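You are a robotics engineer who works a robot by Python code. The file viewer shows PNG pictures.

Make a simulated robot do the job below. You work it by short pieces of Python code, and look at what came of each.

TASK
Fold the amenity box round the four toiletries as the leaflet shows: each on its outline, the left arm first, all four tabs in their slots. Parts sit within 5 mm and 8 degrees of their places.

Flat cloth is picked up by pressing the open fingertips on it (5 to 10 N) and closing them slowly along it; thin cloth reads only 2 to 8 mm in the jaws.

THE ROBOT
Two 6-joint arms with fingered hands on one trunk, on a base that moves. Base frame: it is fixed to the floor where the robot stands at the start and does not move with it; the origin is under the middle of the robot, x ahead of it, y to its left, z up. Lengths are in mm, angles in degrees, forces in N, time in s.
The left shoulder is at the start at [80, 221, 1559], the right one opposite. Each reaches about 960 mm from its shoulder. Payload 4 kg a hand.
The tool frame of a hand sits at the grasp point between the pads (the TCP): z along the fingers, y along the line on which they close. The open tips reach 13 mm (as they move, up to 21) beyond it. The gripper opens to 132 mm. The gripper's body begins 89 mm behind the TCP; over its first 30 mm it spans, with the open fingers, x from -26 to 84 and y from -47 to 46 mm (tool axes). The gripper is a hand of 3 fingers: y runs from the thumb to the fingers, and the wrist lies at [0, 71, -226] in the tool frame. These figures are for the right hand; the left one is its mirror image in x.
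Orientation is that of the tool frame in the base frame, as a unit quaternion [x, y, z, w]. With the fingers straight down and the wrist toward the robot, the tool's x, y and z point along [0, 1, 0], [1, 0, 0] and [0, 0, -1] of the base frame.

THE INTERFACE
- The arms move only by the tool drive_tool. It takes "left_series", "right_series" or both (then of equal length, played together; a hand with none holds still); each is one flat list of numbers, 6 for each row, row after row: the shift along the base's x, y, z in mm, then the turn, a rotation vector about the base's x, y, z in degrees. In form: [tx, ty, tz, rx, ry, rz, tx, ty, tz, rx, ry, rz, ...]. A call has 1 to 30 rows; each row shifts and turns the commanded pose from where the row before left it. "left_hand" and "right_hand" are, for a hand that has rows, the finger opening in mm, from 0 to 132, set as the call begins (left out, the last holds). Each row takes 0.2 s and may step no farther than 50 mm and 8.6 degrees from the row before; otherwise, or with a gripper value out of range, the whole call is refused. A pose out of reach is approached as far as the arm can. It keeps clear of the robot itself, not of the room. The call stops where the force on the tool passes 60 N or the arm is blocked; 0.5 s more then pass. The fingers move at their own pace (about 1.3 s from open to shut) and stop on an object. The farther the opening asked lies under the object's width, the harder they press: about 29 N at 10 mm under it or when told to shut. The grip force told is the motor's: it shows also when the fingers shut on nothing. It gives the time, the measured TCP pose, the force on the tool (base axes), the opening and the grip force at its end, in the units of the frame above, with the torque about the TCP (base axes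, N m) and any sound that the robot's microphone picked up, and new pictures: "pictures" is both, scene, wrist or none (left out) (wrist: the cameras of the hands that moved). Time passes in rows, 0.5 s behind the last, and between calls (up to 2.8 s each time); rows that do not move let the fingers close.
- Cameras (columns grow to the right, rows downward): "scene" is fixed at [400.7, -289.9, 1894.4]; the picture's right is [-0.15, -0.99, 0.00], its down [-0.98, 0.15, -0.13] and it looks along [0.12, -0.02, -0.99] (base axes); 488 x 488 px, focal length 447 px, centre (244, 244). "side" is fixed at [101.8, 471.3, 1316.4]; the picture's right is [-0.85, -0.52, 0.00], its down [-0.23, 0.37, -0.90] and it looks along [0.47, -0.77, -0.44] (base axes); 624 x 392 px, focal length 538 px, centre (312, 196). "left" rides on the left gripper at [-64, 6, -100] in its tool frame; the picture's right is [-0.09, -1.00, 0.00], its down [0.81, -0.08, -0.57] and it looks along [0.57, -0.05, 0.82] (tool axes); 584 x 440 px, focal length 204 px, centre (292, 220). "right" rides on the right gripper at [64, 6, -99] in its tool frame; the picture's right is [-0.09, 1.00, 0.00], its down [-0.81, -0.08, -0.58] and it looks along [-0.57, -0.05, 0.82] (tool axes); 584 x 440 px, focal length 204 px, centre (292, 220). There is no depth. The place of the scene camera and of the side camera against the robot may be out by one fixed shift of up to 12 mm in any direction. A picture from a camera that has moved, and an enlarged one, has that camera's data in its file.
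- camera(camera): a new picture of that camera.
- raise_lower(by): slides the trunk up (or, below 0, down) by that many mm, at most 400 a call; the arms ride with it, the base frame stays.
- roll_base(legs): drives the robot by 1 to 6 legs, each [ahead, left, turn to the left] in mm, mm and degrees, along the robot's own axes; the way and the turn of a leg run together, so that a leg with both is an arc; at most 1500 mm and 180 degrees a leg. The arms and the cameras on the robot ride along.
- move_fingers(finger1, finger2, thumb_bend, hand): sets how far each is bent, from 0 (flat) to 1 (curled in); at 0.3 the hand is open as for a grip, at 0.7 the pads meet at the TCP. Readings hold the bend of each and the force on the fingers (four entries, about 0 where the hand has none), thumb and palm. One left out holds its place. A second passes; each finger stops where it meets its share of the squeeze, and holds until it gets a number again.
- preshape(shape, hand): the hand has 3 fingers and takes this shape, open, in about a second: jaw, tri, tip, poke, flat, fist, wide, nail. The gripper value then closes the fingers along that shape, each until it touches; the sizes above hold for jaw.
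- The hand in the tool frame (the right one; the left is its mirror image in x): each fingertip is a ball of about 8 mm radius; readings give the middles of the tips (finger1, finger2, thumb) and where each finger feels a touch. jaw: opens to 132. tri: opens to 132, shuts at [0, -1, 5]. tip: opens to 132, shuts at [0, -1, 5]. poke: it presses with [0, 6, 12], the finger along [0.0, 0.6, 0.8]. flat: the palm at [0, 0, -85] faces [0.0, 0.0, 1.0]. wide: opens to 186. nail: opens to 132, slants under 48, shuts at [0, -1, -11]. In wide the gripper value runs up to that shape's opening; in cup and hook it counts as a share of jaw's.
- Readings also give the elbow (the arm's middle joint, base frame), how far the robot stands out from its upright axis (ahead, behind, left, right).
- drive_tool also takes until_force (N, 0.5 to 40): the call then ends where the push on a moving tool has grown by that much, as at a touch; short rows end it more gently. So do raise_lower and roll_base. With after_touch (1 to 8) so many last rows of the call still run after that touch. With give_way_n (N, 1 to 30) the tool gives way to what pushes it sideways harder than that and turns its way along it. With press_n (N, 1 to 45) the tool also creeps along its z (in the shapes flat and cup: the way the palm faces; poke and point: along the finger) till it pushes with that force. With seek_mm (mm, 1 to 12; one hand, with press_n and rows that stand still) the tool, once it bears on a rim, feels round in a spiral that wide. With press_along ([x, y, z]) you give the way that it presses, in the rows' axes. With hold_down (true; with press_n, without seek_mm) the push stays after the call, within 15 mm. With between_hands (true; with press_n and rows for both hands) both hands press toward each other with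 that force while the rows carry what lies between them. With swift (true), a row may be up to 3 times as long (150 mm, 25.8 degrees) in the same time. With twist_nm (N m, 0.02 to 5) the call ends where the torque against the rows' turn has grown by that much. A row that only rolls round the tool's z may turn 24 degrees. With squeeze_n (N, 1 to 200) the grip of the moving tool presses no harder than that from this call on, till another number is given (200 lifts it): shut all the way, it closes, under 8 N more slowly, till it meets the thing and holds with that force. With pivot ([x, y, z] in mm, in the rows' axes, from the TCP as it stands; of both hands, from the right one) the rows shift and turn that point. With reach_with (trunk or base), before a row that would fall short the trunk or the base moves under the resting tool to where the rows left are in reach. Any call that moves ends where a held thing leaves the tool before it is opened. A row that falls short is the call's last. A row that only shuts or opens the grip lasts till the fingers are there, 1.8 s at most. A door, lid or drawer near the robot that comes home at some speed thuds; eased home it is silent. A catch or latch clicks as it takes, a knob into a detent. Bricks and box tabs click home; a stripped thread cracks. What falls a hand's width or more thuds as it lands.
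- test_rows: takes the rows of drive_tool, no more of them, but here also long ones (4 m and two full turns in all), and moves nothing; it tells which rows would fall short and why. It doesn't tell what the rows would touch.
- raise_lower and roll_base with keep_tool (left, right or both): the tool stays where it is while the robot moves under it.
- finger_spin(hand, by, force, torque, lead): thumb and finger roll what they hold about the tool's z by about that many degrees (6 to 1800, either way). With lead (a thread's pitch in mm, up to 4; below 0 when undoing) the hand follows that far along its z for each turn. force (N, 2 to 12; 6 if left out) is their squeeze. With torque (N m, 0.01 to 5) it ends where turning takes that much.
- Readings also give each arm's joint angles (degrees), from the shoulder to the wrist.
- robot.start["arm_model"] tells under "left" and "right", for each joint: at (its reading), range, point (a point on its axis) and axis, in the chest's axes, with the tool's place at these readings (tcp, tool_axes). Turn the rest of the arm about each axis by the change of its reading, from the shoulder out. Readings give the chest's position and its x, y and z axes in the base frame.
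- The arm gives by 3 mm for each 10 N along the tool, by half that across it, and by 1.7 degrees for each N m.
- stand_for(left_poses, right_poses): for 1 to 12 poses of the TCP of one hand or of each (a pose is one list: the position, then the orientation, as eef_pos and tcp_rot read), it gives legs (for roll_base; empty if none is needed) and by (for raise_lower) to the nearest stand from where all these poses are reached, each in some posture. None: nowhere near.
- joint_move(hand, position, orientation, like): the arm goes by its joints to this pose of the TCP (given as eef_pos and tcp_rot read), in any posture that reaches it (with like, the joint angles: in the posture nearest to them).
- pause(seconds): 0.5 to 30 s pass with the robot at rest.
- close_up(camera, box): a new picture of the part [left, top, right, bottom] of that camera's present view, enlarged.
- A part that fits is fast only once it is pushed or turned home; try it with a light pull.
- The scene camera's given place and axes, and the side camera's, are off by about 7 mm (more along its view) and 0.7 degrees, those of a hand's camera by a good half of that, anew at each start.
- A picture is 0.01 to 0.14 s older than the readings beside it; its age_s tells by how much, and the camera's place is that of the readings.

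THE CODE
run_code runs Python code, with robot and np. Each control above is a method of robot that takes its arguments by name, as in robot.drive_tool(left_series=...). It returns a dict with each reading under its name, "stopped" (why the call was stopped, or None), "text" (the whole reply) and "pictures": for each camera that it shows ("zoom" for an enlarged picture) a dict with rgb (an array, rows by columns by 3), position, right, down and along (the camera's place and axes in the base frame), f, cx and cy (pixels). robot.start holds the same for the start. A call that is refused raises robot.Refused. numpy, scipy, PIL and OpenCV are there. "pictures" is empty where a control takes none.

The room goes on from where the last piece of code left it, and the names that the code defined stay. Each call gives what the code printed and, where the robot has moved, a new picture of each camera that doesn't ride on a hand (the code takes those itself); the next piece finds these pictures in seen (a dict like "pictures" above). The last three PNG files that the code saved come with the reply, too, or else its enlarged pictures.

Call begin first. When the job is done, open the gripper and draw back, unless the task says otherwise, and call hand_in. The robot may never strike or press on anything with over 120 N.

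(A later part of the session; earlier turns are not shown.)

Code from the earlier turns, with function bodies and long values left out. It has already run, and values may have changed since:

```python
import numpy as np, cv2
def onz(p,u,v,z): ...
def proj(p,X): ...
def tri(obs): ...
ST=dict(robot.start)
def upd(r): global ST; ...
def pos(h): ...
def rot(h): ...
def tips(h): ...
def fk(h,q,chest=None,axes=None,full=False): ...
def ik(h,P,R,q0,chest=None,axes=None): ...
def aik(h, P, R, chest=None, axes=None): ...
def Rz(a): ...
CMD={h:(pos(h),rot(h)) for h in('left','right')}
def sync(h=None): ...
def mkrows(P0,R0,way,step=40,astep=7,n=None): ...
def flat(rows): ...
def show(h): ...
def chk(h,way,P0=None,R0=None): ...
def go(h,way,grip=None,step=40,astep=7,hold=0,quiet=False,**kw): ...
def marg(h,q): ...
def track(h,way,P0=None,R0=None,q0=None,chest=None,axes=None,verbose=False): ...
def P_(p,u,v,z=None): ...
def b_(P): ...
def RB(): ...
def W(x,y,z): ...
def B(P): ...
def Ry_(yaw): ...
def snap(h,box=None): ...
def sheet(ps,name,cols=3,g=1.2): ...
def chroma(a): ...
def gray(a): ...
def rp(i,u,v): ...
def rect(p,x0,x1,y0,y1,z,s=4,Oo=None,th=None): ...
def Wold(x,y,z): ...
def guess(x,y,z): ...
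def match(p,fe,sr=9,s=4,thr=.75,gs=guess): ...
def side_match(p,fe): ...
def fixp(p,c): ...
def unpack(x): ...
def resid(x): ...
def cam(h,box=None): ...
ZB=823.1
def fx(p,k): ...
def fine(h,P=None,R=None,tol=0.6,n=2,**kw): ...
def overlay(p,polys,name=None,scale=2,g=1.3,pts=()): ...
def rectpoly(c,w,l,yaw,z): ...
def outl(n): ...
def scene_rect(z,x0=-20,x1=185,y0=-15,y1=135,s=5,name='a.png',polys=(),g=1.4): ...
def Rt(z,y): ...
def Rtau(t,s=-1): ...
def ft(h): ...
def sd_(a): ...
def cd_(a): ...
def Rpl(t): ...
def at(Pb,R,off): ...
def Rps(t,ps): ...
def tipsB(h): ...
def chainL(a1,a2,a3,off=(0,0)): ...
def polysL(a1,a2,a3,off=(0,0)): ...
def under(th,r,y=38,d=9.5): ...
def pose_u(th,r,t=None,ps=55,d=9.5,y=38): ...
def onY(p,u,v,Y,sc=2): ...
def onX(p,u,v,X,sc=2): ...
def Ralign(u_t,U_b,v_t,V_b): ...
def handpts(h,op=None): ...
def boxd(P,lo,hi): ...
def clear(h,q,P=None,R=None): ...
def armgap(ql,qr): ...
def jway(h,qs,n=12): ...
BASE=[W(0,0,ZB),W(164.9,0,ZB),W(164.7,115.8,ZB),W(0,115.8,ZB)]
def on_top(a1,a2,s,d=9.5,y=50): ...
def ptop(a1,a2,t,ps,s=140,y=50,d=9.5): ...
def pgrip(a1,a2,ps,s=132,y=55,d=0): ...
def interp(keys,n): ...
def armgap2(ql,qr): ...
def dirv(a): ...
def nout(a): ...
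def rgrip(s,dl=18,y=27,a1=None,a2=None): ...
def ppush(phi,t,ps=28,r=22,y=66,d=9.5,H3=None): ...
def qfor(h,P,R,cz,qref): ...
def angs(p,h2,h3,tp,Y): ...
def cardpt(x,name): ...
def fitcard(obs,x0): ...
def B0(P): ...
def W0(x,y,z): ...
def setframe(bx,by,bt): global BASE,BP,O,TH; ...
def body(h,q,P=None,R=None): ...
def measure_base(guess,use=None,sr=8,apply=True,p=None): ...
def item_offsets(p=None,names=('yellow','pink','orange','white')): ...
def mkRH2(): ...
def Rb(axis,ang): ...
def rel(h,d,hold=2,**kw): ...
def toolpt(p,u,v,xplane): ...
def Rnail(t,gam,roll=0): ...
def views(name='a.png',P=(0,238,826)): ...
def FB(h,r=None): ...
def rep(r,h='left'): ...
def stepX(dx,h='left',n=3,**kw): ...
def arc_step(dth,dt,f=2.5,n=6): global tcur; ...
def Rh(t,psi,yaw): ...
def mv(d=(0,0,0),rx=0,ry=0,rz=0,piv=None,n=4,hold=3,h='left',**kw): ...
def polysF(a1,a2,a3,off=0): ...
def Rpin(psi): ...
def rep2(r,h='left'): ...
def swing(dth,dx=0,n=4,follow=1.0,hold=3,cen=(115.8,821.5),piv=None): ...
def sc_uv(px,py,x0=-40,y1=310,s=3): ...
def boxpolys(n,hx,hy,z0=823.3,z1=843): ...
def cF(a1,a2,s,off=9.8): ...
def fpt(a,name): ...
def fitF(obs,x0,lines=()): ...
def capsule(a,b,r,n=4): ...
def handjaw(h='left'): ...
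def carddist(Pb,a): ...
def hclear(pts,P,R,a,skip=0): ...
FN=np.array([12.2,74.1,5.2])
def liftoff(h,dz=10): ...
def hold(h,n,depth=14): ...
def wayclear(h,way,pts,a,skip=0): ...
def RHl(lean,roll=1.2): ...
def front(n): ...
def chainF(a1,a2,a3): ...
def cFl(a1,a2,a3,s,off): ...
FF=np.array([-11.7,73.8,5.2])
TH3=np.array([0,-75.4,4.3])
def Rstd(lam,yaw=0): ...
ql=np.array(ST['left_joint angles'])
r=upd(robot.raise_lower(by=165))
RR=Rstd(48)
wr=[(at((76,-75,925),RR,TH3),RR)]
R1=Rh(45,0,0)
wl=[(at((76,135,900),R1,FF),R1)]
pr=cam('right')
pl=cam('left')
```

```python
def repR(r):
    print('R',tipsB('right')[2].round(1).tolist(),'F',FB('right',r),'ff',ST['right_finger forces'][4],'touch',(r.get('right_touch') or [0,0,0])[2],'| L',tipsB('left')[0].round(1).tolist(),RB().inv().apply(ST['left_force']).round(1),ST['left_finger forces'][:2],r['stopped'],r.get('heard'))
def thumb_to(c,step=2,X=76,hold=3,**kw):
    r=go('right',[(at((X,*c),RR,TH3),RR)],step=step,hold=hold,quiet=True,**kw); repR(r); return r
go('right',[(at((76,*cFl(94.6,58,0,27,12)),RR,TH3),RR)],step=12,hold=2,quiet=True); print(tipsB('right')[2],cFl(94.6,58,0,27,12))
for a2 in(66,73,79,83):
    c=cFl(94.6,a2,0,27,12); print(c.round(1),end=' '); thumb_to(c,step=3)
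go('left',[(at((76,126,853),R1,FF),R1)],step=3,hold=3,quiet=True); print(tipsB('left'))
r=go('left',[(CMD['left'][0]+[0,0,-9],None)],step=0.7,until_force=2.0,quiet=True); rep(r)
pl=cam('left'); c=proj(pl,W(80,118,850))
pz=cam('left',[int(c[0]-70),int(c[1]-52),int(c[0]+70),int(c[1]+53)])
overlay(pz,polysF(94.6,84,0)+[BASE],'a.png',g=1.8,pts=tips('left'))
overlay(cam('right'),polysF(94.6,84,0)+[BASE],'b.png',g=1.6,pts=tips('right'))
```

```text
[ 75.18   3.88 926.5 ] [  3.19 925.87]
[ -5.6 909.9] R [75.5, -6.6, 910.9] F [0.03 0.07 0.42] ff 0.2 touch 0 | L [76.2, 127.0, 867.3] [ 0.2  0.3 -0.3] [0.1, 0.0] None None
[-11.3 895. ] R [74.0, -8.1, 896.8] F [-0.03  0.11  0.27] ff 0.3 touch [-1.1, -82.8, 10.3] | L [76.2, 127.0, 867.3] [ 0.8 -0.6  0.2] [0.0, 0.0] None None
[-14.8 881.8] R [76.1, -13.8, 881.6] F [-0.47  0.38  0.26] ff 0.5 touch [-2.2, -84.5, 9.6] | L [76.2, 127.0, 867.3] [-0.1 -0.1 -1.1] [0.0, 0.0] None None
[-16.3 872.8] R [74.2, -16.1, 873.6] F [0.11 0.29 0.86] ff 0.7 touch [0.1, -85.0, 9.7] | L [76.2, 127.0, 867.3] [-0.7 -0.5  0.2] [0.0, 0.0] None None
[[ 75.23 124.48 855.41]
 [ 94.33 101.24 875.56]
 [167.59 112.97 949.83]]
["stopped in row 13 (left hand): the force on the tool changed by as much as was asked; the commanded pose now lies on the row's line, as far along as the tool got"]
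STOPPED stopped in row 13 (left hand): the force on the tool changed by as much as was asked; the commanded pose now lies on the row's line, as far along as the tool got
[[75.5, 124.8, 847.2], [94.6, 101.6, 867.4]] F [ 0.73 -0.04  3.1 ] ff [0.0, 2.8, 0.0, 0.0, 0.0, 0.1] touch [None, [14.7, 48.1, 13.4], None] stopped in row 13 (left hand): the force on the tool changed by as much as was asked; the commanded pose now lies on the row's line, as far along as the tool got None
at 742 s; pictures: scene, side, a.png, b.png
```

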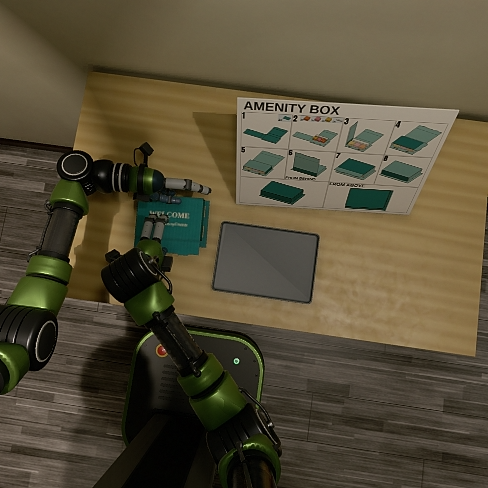

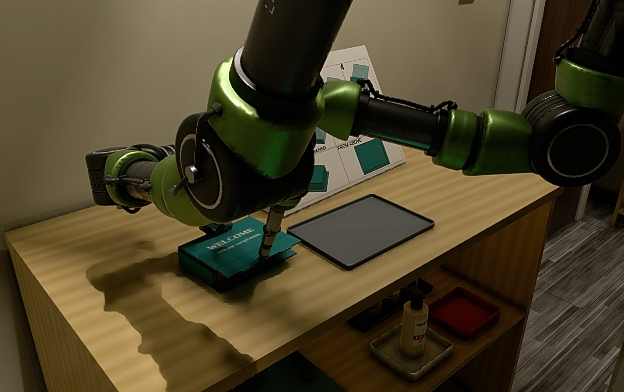

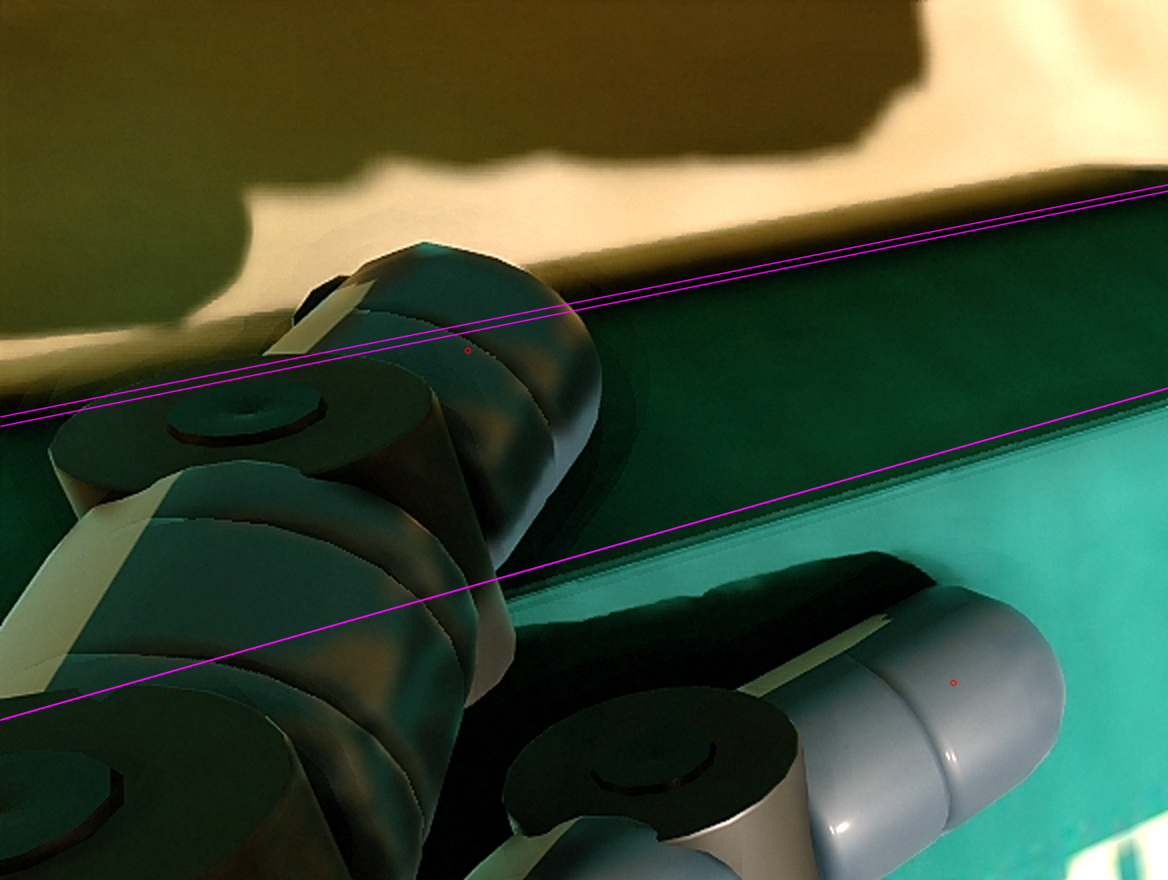

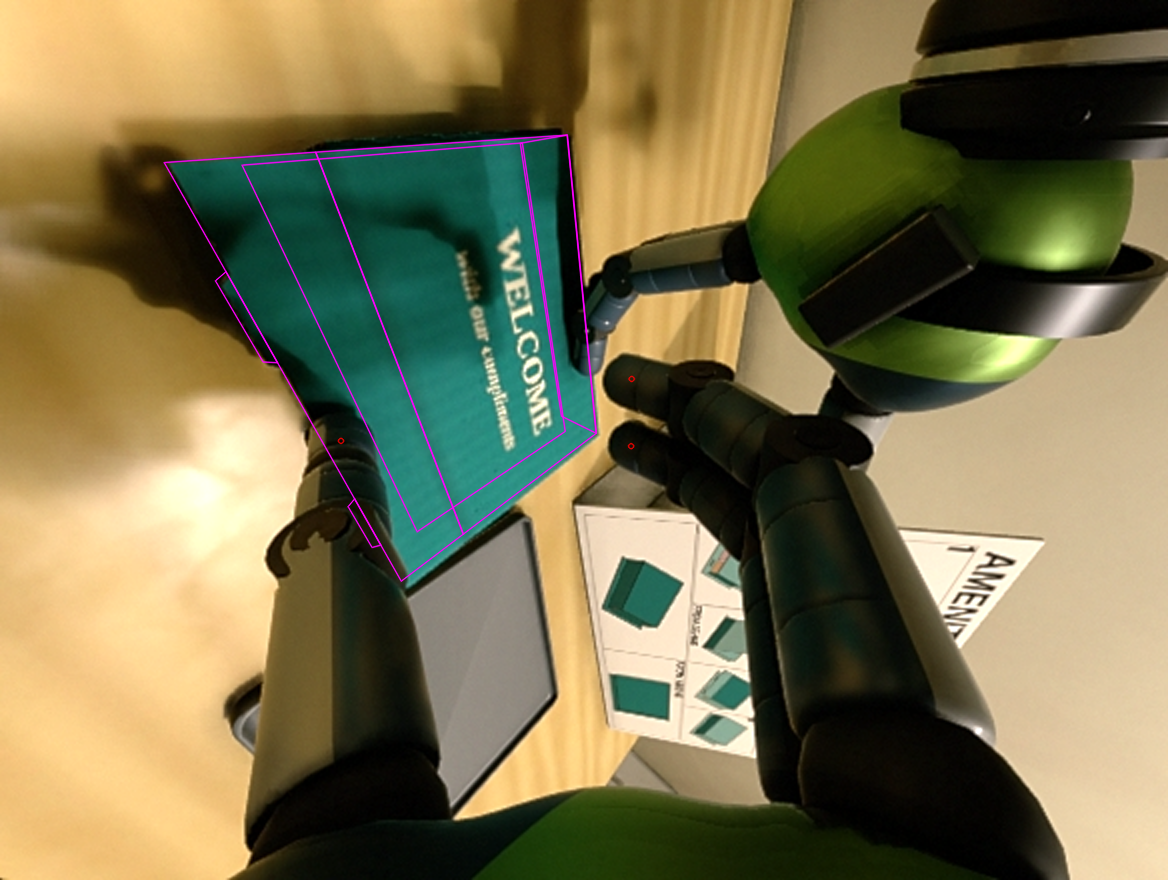

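```python
r=rel('left',[0,0,8],step=4,hold=2); rep(r)
upd(robot.move_fingers(finger2=0.44,hand='left')); print(ft('left')); sync('left')
r=go('left',[(CMD['left'][0]+[0,0,-9],None)],step=0.7,until_force=2.0,quiet=True); rep(r)
r=mv((0,0,-1.6),piv=FF,n=3)
for i in range(4):
    r=mv((0,-0.9,0),piv=FF,n=2)
    if ST['left_finger forces'][0]>0.4: break
```

```text
[[76.6, 123.7, 853.0], [96.9, 100.3, 872.1]] F [ 0.   -0.06 -0.12] ff [0.0, 0.1, 0.1, 0.0, 0.1, 0.1] touch None None None
[[-11.7, 73.8, 5.3], [12.3, 50.6, 6.0], [-0.4, -58.3, 4.3]]
["stopped in row 10 (left hand): the force on the tool changed by as much as was asked; the commanded pose now lies on the row's line, as far along as the tool got"]
STOPPED stopped in row 10 (left hand): the force on the tool changed by as much as was asked; the commanded pose now lies on the row's line, as far along as the tool got
[[75.7, 124.8, 849.0], [92.1, 101.4, 864.8]] F [-0.12 -0.85  4.8 ] ff [0.1, 4.7, 0.1, 0.0, 0.0, 0.0] touch [None, [16.3, 52.9, 15.3], None] stopped in row 10 (left hand): the force on the tool changed by as much as was asked; the commanded pose now lies on the row's line, as far along as the tool got None
[[76.4, 123.5, 848.3], [88.5, 100.0, 865.0]] F [0.15 0.   1.33] ff [0.0, 4.4, 0.0, 0.1, 0.0, 0.0] touch [None, [15.1, 54.5, 11.2], None] None None
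[[75.3, 123.9, 846.7], [98.2, 100.0, 865.2]] F [0.09 0.07 1.99] ff [0.0, 0.6, 0.0, 0.1, 0.0, 0.0] touch [None, [16.1, 47.0, 16.6], None] None None
[[76.8, 122.5, 846.3], [97.3, 98.8, 865.8]] F [-0.03  0.11  1.94] ff [0.3, 1.5, 0.1, 0.0, 0.1, 0.0] touch [None, [15.2, 47.7, 14.8], None] None None
[[76.7, 122.2, 846.9], [89.8, 98.0, 865.6]] F [-0.07  0.75  2.89] ff [0.7, 3.2, 0.1, 0.1, 0.0, 0.1] touch [[-3.7, 73.9, 4.2], [14.9, 54.3, 10.3], None] None None
at 753 s; pictures: scene, side
```

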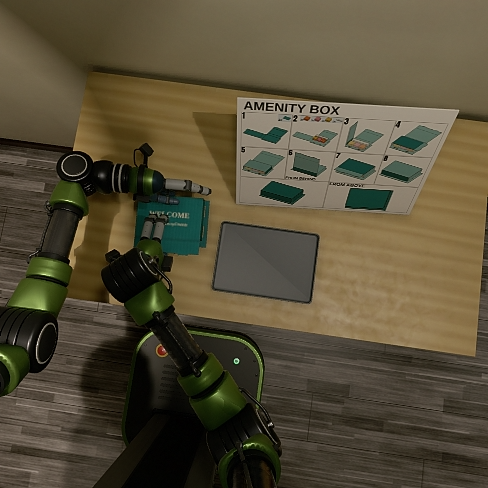

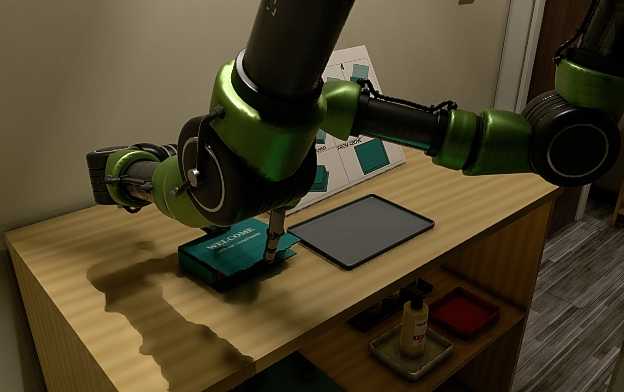

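```python
print(ST['left_bend'],ft('left'))
r=mv((0,1.5,5),piv=FF,n=3); print(ST['left_bend'],ft('left'))
for i in range(3):
    r=upd(robot.pause(seconds=0.5)); print(ST['left_bend'],ft('left')[:2],ST['left_finger forces'])
x=measure_base(BP,apply=False,use=['NR','FR'])
```

```text
[0.3, 0.44, 0.4] [[-11.7, 73.8, 5.3], [12.4, 51.2, 1.4], [-0.4, -58.3, 4.3]]
[[76.4, 123.1, 850.6], [95.6, 99.1, 868.6]] F [1.42 0.85 1.5 ] ff [0.1, 1.1, 0.0, 0.0, 0.0, 0.0] touch [None, [15.8, 49.0, 16.8], None] stopped in row 5 (left hand): the held thing left the tool; the commanded pose is now the measured one None
[0.3, 0.46, 0.4] [[-11.7, 73.8, 5.3], [12.3, 47.4, 6.3], [-0.4, -58.3, 4.3]]
[0.3, 0.42, 0.4] [[-11.7, 73.8, 5.3], [12.7, 54.3, 2.8]] [0.0, 3.7, 0.0, 0.0, 0.1, 0.0]
[0.3, 0.47, 0.4] [[-11.7, 73.8, 5.3], [12.3, 45.0, 7.9]] [0.1, 0.9, 0.0, 0.0, 0.0, 0.1]
[0.3, 0.45, 0.4] [[-11.7, 73.8, 5.3], [11.6, 48.5, 3.2]] [0.0, 2.0, 0.1, 0.1, 0.0, 0.0]
base [-8.26 -2.3   4.12] n 2 res 0.1 {'NR': ([0.0, 0.2], 1.0), 'FR': ([0.0, -0.0], 0.99)}
at 756 s; pictures: scene, side, 918_zoom.png
```

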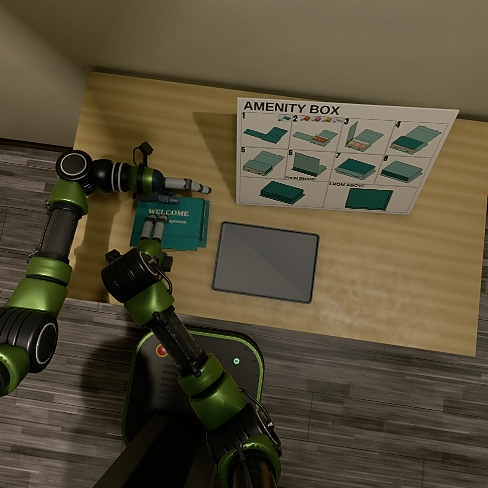

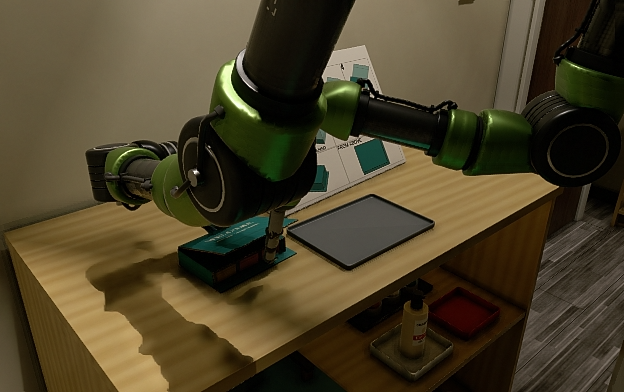

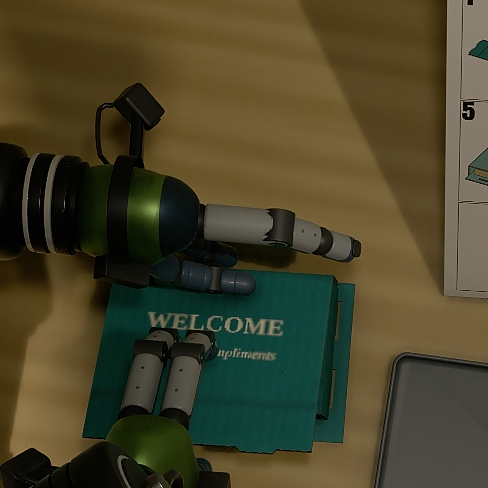

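```python
sync('left')
for k in range(3):
    r=rel('left',[0,2,16],step=8,hold=2)
    if tipsB('left')[0,2]>862: break
rep(r); print(ST['left_bend'],ft('left'))
print('right',tipsB('right'),ft('right'),ST['right_bend'],ST['right_finger forces'],ST['right_force'])
overlay(cam('right'),polysF(94.6,68,0)+[BASE],'b.png',g=1.6,pts=tips('right'))
s=cam('side'); c=proj(s,W(76,0,860))
overlay(cam('side',[int(c[0]-70),int(c[1]-45),int(c[0]+70),int(c[1]+45)]),polysF(94.6,68,0),'a.png',g=1.8,pts=tips('right'))
```

```text
[[76.3, 125.1, 867.5], [92.0, 102.1, 884.5]] F [0.49 0.29 0.1 ] ff [0.1, 0.1, 0.0, 0.0, 0.1, 0.0] touch None None None
[0.3, 0.44, 0.4] [[-11.7, 73.8, 5.3], [11.3, 50.7, 4.5], [-0.4, -58.3, 4.3]]
right [[ 62.21  42.58 938.67]
 [ 86.5   42.3  937.72]
 [ 73.84 -30.32 868.79]] [[11.9, 12.9, 5.0], [-12.4, 12.0, 5.4], [0.3, -87.8, -2.6]] [0.68, 0.68, 0.05] [0.0, 0.1, 0.0, 0.1, 0.0, 0.0] [0.2, -0.1, -0.2]
at 758 s; pictures: scene, side, b.png, a.png
```

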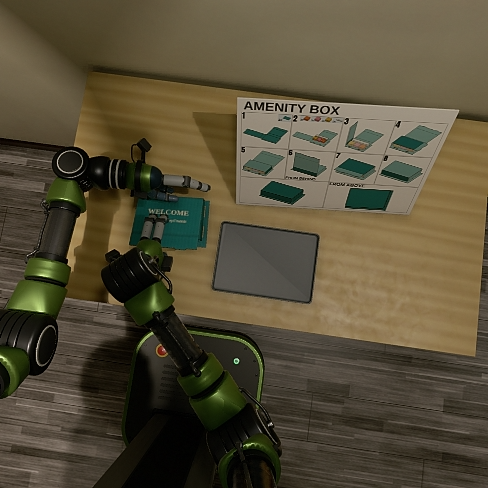

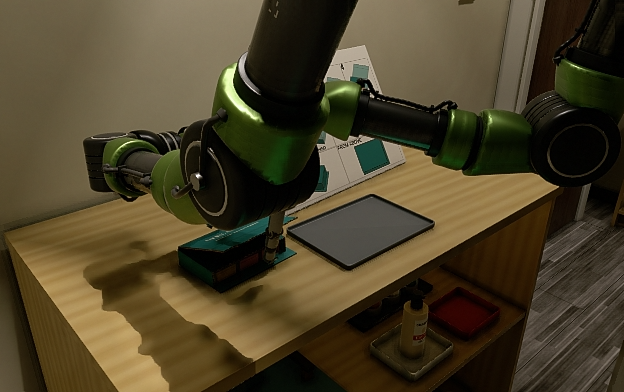

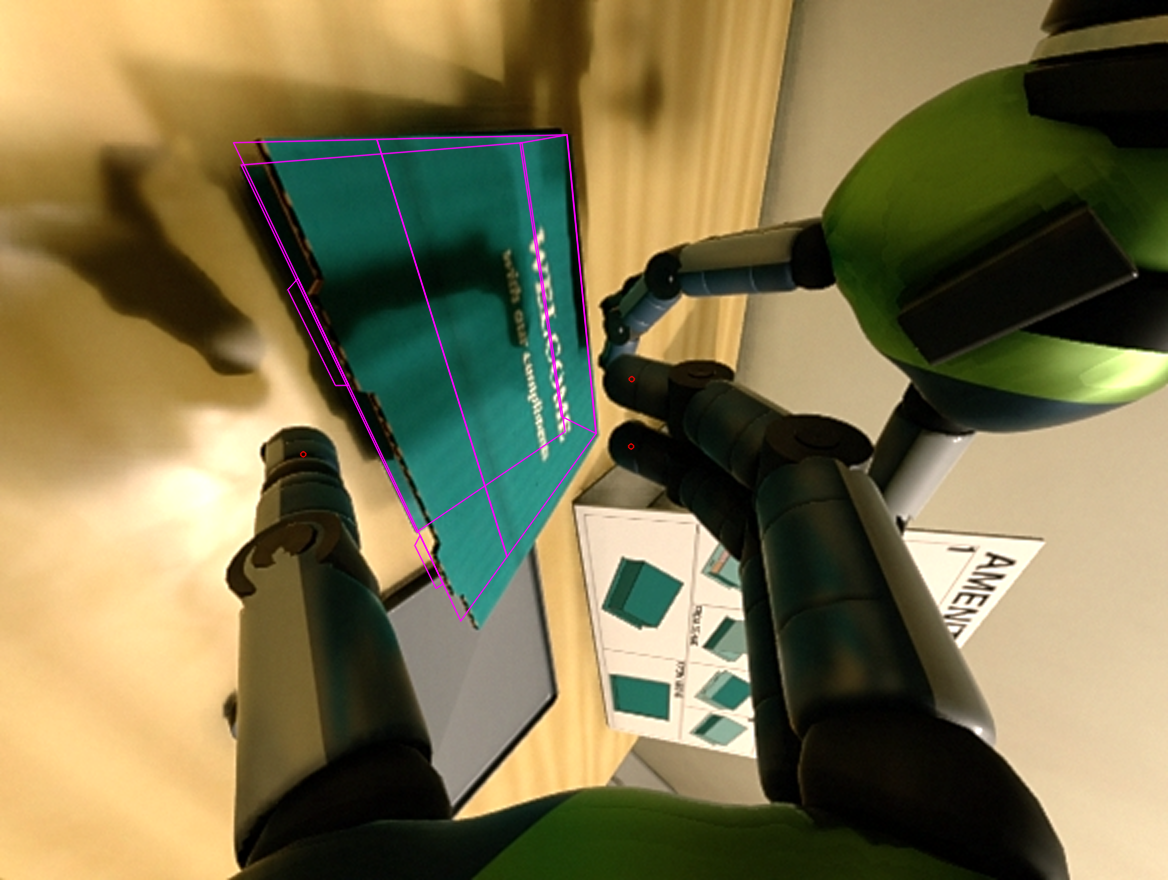

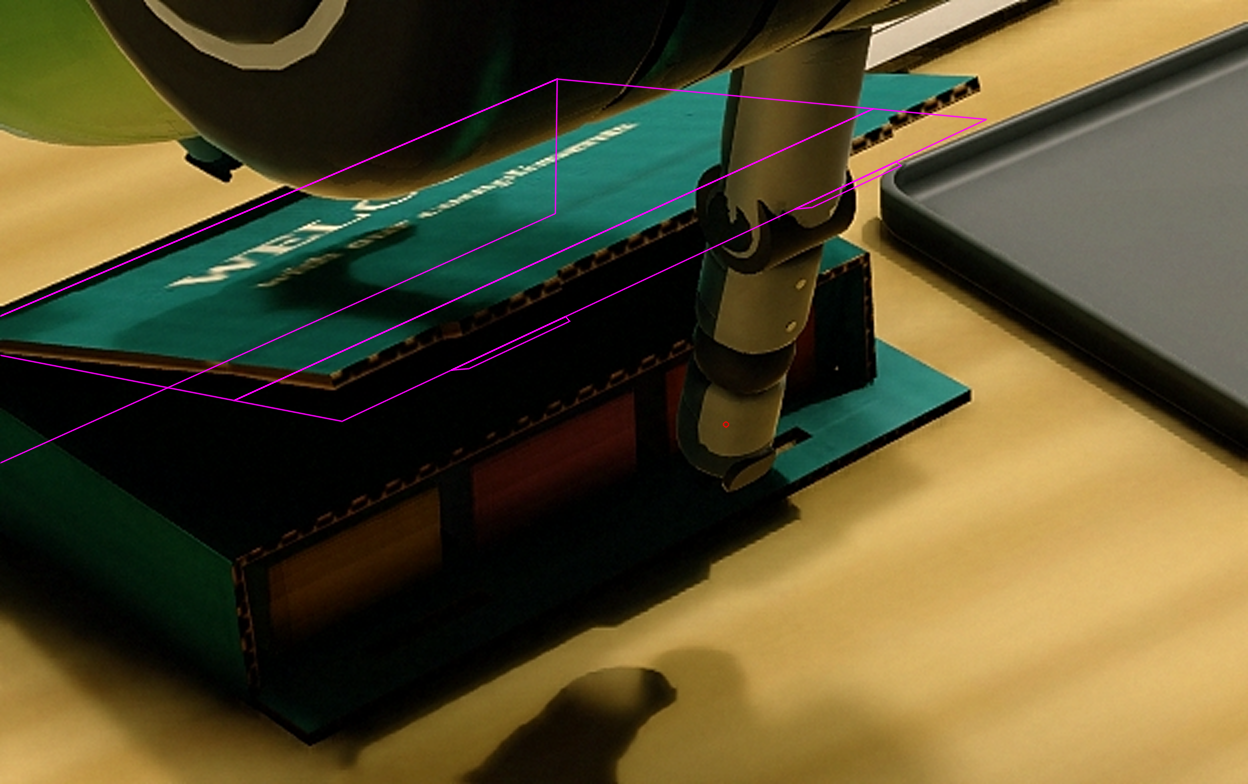

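```python
sync('right'); sync('left')
rel('right',[0,-25,0],step=12,hold=0); rel('right',[0,0,55],step=20,hold=1)
upd(robot.preshape(shape='jaw',hand='right')); upd(robot.drive_tool(right_series=[0]*6*3,right_hand=132))
upd(robot.move_fingers(finger1=0.68,finger2=0.68,hand='right')); print(ft('right'))
rel('left',[0,0,30],step=15,hold=1)
upd(robot.preshape(shape='jaw',hand='left')); upd(robot.drive_tool(left_series=[0]*6*3,left_hand=132))
upd(robot.move_fingers(thumb_bend=0.5,hand='left')); print(ft('left'))
sync('right'); sync('left')
R2=Rh(45,0,0)
go('left',[(at((68,76,895),R2,FN),R2)],step=12,hold=2,quiet=True); print(tipsB('left'))
for a2 in(70,77,83):
    cc=cF(94.6,a2,38,off=11); r=go('left',[(at((68,*cc),R2,FN),R2)],step=2,hold=3,quiet=True); print(cc.round(1),end=' '); rep(r)
r=go('left',[(CMD['left'][0]+[0,0,-9],None)],step=0.7,until_force=4,quiet=True); rep(r)
r=upd(robot.drive_tool(left_series=[0]*6*8,press_n=12,press_along=[0,0,-1],hold_down=True)); sync('left'); rep(r); print(ft('left'))
x=measure_base(BP,apply=False,use=['NR','FR'])
```

```text
[[11.7, 12.4, 6.7], [-11.6, 11.4, 5.2], [-0.3, -75.2, 3.6]]
[[-12.2, 73.7, 6.0], [11.6, 74.1, 5.1], [-0.4, -42.5, 5.0]]
[[ 68.33 101.44 893.64]
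 [ 67.33  77.65 894.07]
 [149.97  89.6  976.32]]
[ 79.4 876.1] [[69.5, 105.8, 876.0], [68.5, 82.0, 876.4]] F [-0.35 -0.03  1.12] ff [0.0, 1.2, 0.0, 0.1, 0.0, 0.1] touch [None, [15.8, 80.3, 11.3], None] None None
[ 77.1 871.8] [[68.1, 102.8, 872.3], [67.8, 78.4, 873.5]] F [0.22 0.99 1.69] ff [0.0, 1.8, 0.0, 0.0, 0.0, 0.0] touch [None, [16.0, 79.9, 11.4], None] None None
[ 75.6 868. ] [[68.6, 99.9, 867.3], [68.4, 75.5, 868.5]] F [-0.08  1.15  2.19] ff [0.0, 2.1, 0.0, 0.0, 0.1, 0.0] touch [None, [15.7, 79.5, 11.4], None] None None
["stopped in row 8 (left hand): the force on the tool changed by as much as was asked; the commanded pose now lies on the row's line, as far along as the tool got"]
STOPPED stopped in row 8 (left hand): the force on the tool changed by as much as was asked; the commanded pose now lies on the row's line, as far along as the tool got
[[67.6, 98.7, 866.6], [68.2, 74.6, 867.5]] F [-0.02  0.1   2.1 ] ff [0.7, 1.6, 0.1, 0.1, 0.0, 0.0] touch [[-8.2, 79.7, 11.2], [14.7, 79.1, 11.6], None] stopped in row 8 (left hand): the force on the tool changed by as much as was asked; the commanded pose now lies on the row's line, as far along as the tool got None
[[67.0, 99.9, 868.4], [67.2, 76.8, 866.9]] F [-1.71 -1.81  9.78] ff [8.7, 4.0, 0.0, 0.0, 0.0, 0.1] touch [[-12.7, 78.4, 11.8], [9.6, 79.5, 13.1], None] None None
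[[-11.3, 70.9, 5.0], [11.8, 71.8, 6.2], [-0.4, -42.5, 5.0]]
base [-8.25 -2.39  4.12] n 2 res 0.2 {'NR': ([0.0, 0.2], 1.0), 'FR': ([0.0, -0.2], 1.0)}
at 777 s; pictures: scene, side, 940_zoom.png
```

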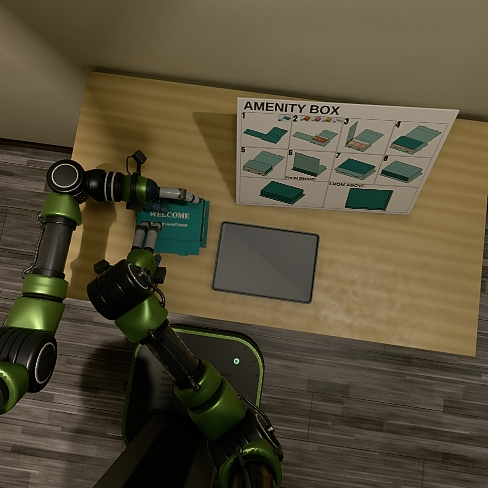

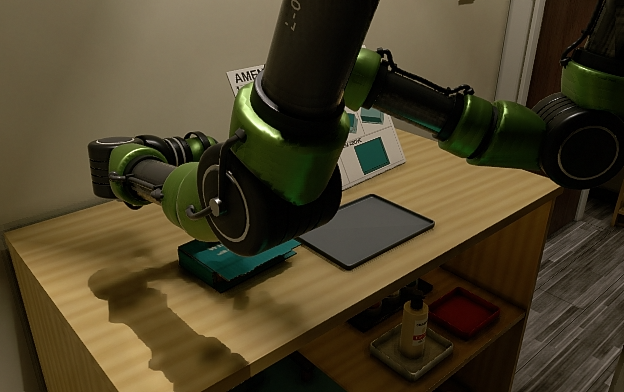

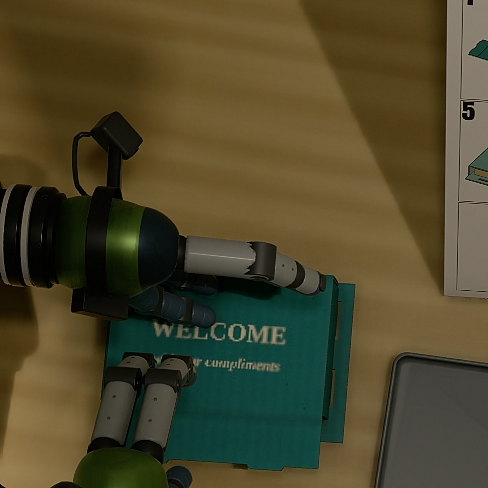

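```python
print(tipsB('right'))
go('right',[(at((74,-15,900),RR,TH3),RR),(at((74,-15,873),RR,TH3),RR)],step=10,hold=3,quiet=True); print(tipsB('right'),armgap2(np.array(ST['left_joint angles']),np.array(ST['right_joint angles'])))
for a3,s,off in((0,24.5,12.5),(10,24.5,12.5),(20,25,12.3),(30,25.5,11.8),(40,26,11.2)):
    c=cFl(94.6,85.4,a3,s,off); print(a3,c.round(1),end=' '); r=thumb_to(c,step=1.2,X=74); print('     ',ft('right')[2])
    if r['stopped'] or ST['right_finger forces'][4]>16: break
overlay(cam('right'),polysF(94.6,85.4,33)+[BASE],'b.png',g=1.6,pts=tips('right'))
x=measure_base(BP,apply=False,use=['NR','FR'])
```

```text
[[ 61.56  17.35 991.72]
 [ 85.16  16.36 991.94]
 [ 73.68 -42.26 928.73]]
[[ 63.07  44.85 938.72]
 [ 86.67  43.88 938.91]
 [ 75.15 -14.84 875.79]] (11, 7, 3)
0 [-14.4 867.9] R [73.3, -15.1, 868.6] F [-0.52 -0.15  0.01] ff 0.0 touch 0 | L [67.3, 100.7, 867.2] [-1.2 -0.9 11.6] [7.0, 5.3] None None
      [-0.3, -75.2, 3.6]
10 [-16.2 863.4] R [74.7, -16.4, 865.4] F [-0.22  0.11  1.34] ff 1.8 touch [-1.2, -84.1, 10.4] | L [67.5, 100.7, 867.1] [-1.3 -1.6 11.9] [6.9, 5.1] None None
      [-0.5, -75.5, 4.6]
20 [-17.6 858.4] R [74.8, -15.4, 862.7] F [0.32 0.06 3.92] ff 4.1 touch [0.2, -82.1, 11.3] | L [67.6, 100.6, 867.1] [-1.3 -1.1 11.1] [6.9, 4.9] None None
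      [0.1, -73.4, 5.5]
30 [-17.9 852.9] R [73.3, -14.4, 856.7] F [0.52 0.41 7.22] ff 6.4 touch [-0.1, -79.9, 12.9] | L [67.6, 100.7, 867.1] [-1.2 -1.5 11.6] [6.7, 4.9] None None
      [-0.1, -72.5, 6.5]
40 [-17.  847.3] R [74.4, -14.1, 854.1] F [ 1.02 -0.23  8.14] ff 7.1 touch [-1.2, -79.8, 11.4] | L [67.7, 100.8, 867.0] [-0.6 -1.2 10.4] [6.3, 5.1] None None
      [-0.1, -72.5, 6.5]
base [-8.1  -1.72  3.92] n 2 res 0.1 {'NR': ([0.2, 0.2], 1.0), 'FR': ([0.6, -0.0], 1.0)}
at 788 s; pictures: scene, side, b.png
```

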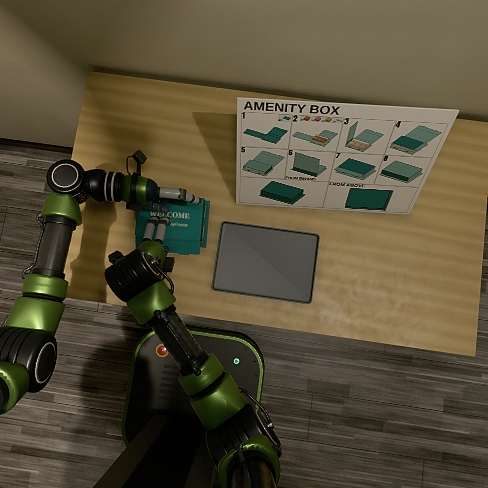

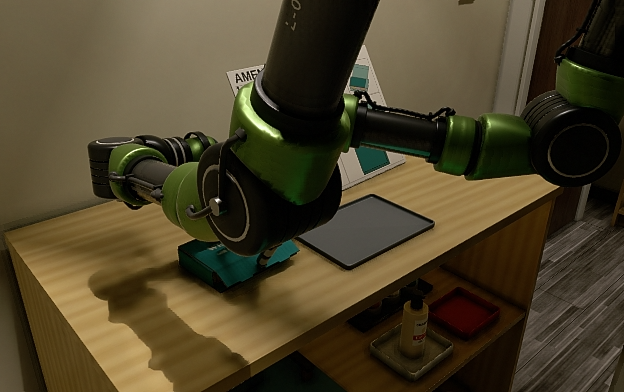

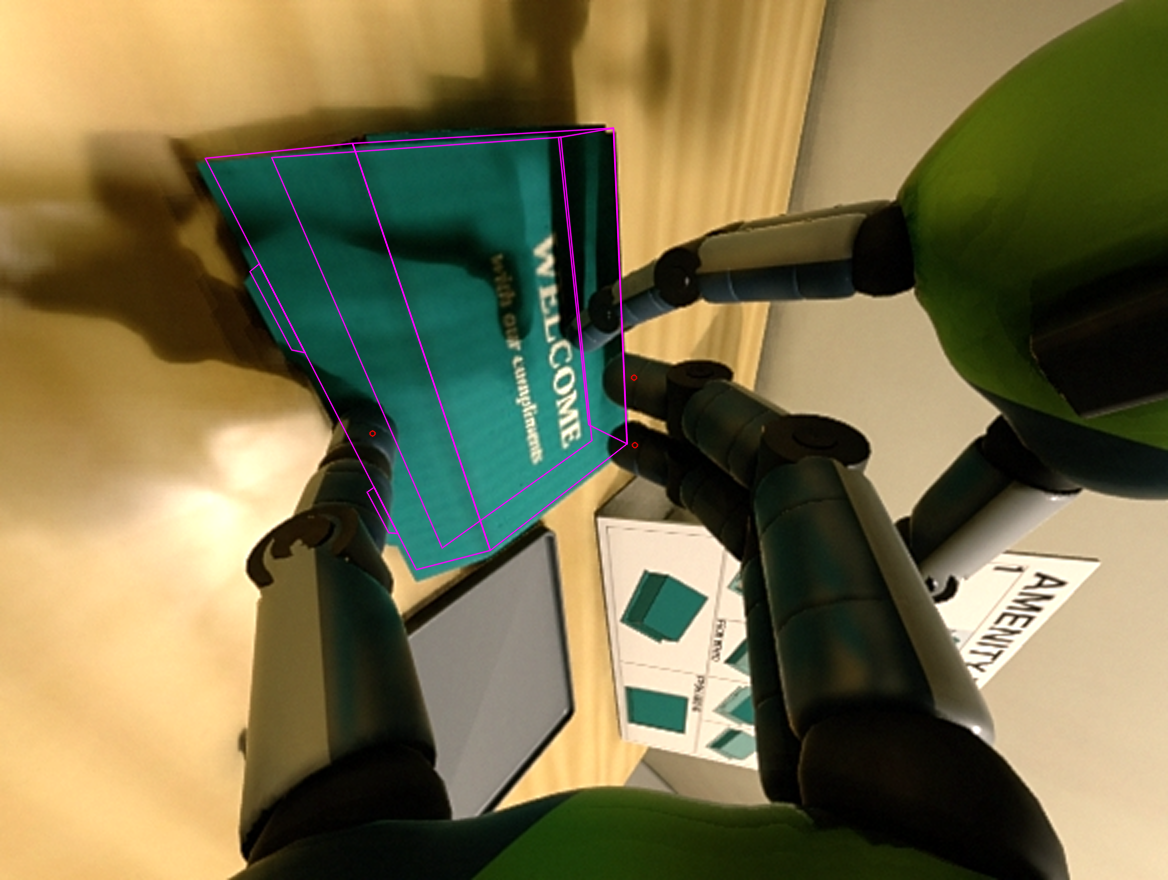

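```python
def flapstate(c,a1=94.6,a2=85.4,off=11.0):
    h=chainF(a1,a2,0)[2]; v=np.array(c)-h; d=np.linalg.norm(v); s=np.sqrt(max(d*d-off*off,1))
    ang=np.degrees(np.arctan2(v[1],v[0]))%360+np.degrees(np.arctan2(off,s))-(a1+a2); return round(ang,1),round(s,1)
def thumb_rel(d,step=1.2,hold=3,**kw):
    r=rel('right',[0,d[0],d[1]],step=step,hold=hold,**kw); repR(r); return r
for a3 in(37,45,53,60):
    cur=tipsB('right')[2][1:]; print('state',flapstate(cur))
    c=cFl(94.6,85.4,a3,26,11); d=c-cur; d*=min(1,6/np.linalg.norm(d))
    r=thumb_rel(d)
    if r['stopped'] or ST['right_finger forces'][4]>16: break
print('state',flapstate(tipsB('right')[2][1:]))
overlay(cam('right'),polysF(94.6,85.4,58)+[BASE],'b.png',g=1.6,pts=tips('right'))
x=measure_base(BP,apply=False,use=['NR','FR'])
```

```text
state (np.float64(30.2), np.float64(21.5))
R [74.0, -17.0, 847.1] F [ 0.88 -0.02  7.47] ff 6.7 touch [-0.7, -74.8, 12.2] | L [67.8, 100.8, 867.0] [-1.5 -0.8  9.5] [6.1, 5.3] None None
state (np.float64(39.9), np.float64(26.1))
R [73.9, -16.5, 845.5] F [ 0.01 -0.86  7.9 ] ff 6.9 touch [0.3, -72.7, 12.6] | L [67.7, 100.8, 867.1] [-1.2  0.8 11.2] [5.9, 5.3] None None
state (np.float64(43.2), np.float64(26.1))
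R [73.2, -14.6, 842.1] F [ 0.49 -1.41  8.41] ff 7.0 touch [-0.2, -72.4, 12.9] | L [67.8, 100.8, 867.1] [-1.2  0.5 11.8] [5.8, 5.4] None None
state (np.float64(51.5), np.float64(25.8))
R [73.7, -14.4, 838.1] F [ 0.04 -2.04  7.58] ff 6.1 touch [-0.2, -72.8, 12.4] | L [67.8, 100.9, 867.1] [-0.9 -0.9 10.8] [6.1, 5.3] None None
state (np.float64(56.8), np.float64(27.9))
base [-8.11 -1.52  3.92] n 2 res 0.1 {'NR': ([0.2, 0.4], 1.0), 'FR': ([0.6, 0.2], 1.0)}
at 794 s; pictures: scene, side, b.png
```

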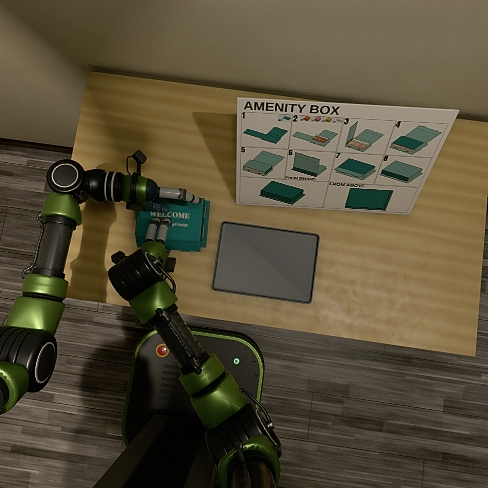

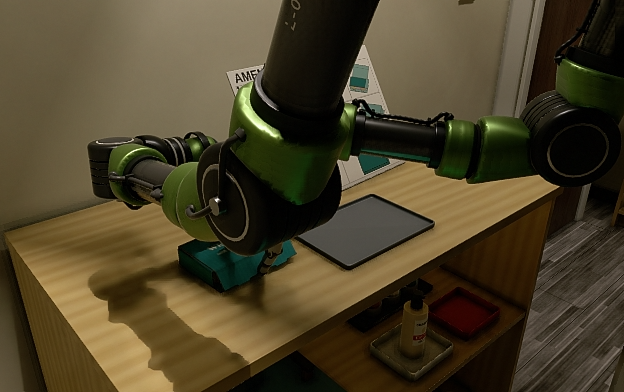

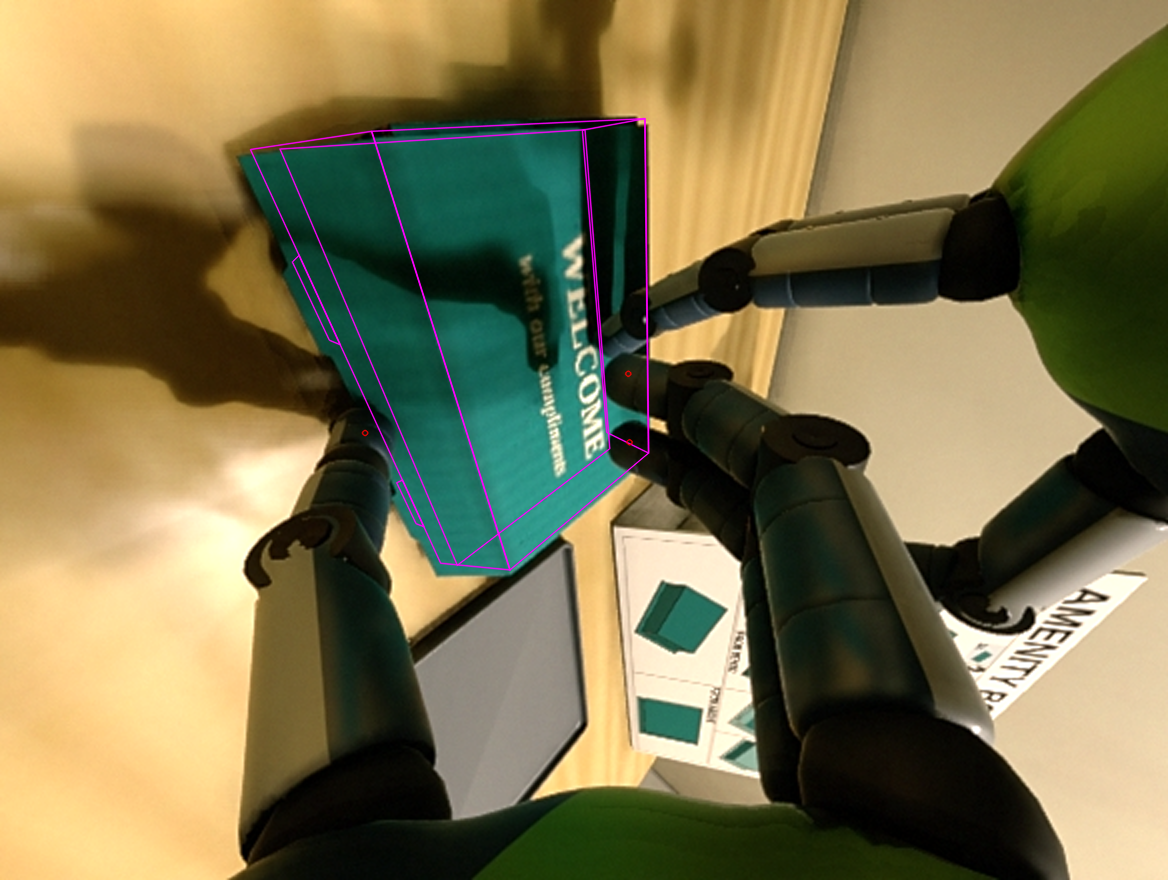

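```python
setframe(-8.11,-1.6,3.92)
for a3 in(63,69):
    cur=tipsB('right')[2][1:]; print('state',flapstate(cur))
    c=cFl(94.6,85.4,a3,26.5,11); d=c-cur; d*=min(1,4/np.linalg.norm(d))
    r=thumb_rel(d,step=1.0)
    if r['stopped'] or ST['right_finger forces'][4]>12: break
print('state',flapstate(tipsB('right')[2][1:]))
pr=cam('right'); overlay(pr,polysF(94.6,85.4,65)+[BASE],'b.png',g=1.6,pts=tips('right'))
x=measure_base(BP,apply=False,use=['NR','FR'])
s=cam('side'); c=proj(s,W(30,0,840))
overlay(cam('side',[int(c[0]-55),int(c[1]-35),int(c[0]+55),int(c[1]+35)]),polysF(94.6,85.4,65),'a.png',g=2.2)
```

```text
state (np.float64(55.9), np.float64(28.4))
R [74.1, -13.5, 835.1] F [ 0.2  -2.68  6.93] ff 5.8 touch [0.3, -72.6, 12.1] | L [67.2, 100.4, 867.1] [-2.1  0.3 12.1] [5.9, 5.6] None None
state (np.float64(61.4), np.float64(29.1))
R [74.2, -11.8, 835.0] F [-0.26 -3.33  5.87] ff 5.2 touch [0.1, -73.6, 10.7] | L [67.4, 100.5, 867.1] [-0.7  0.1 11.1] [5.5, 6.0] None None
state (np.float64(64.7), np.float64(27.8))
base [-8.14 -1.22  3.82] n 2 res 0.1 {'NR': ([0.0, 0.2], 1.0), 'FR': ([0.2, -0.0], 1.0)}
at 797 s; pictures: scene, side, b.png, a.png
```

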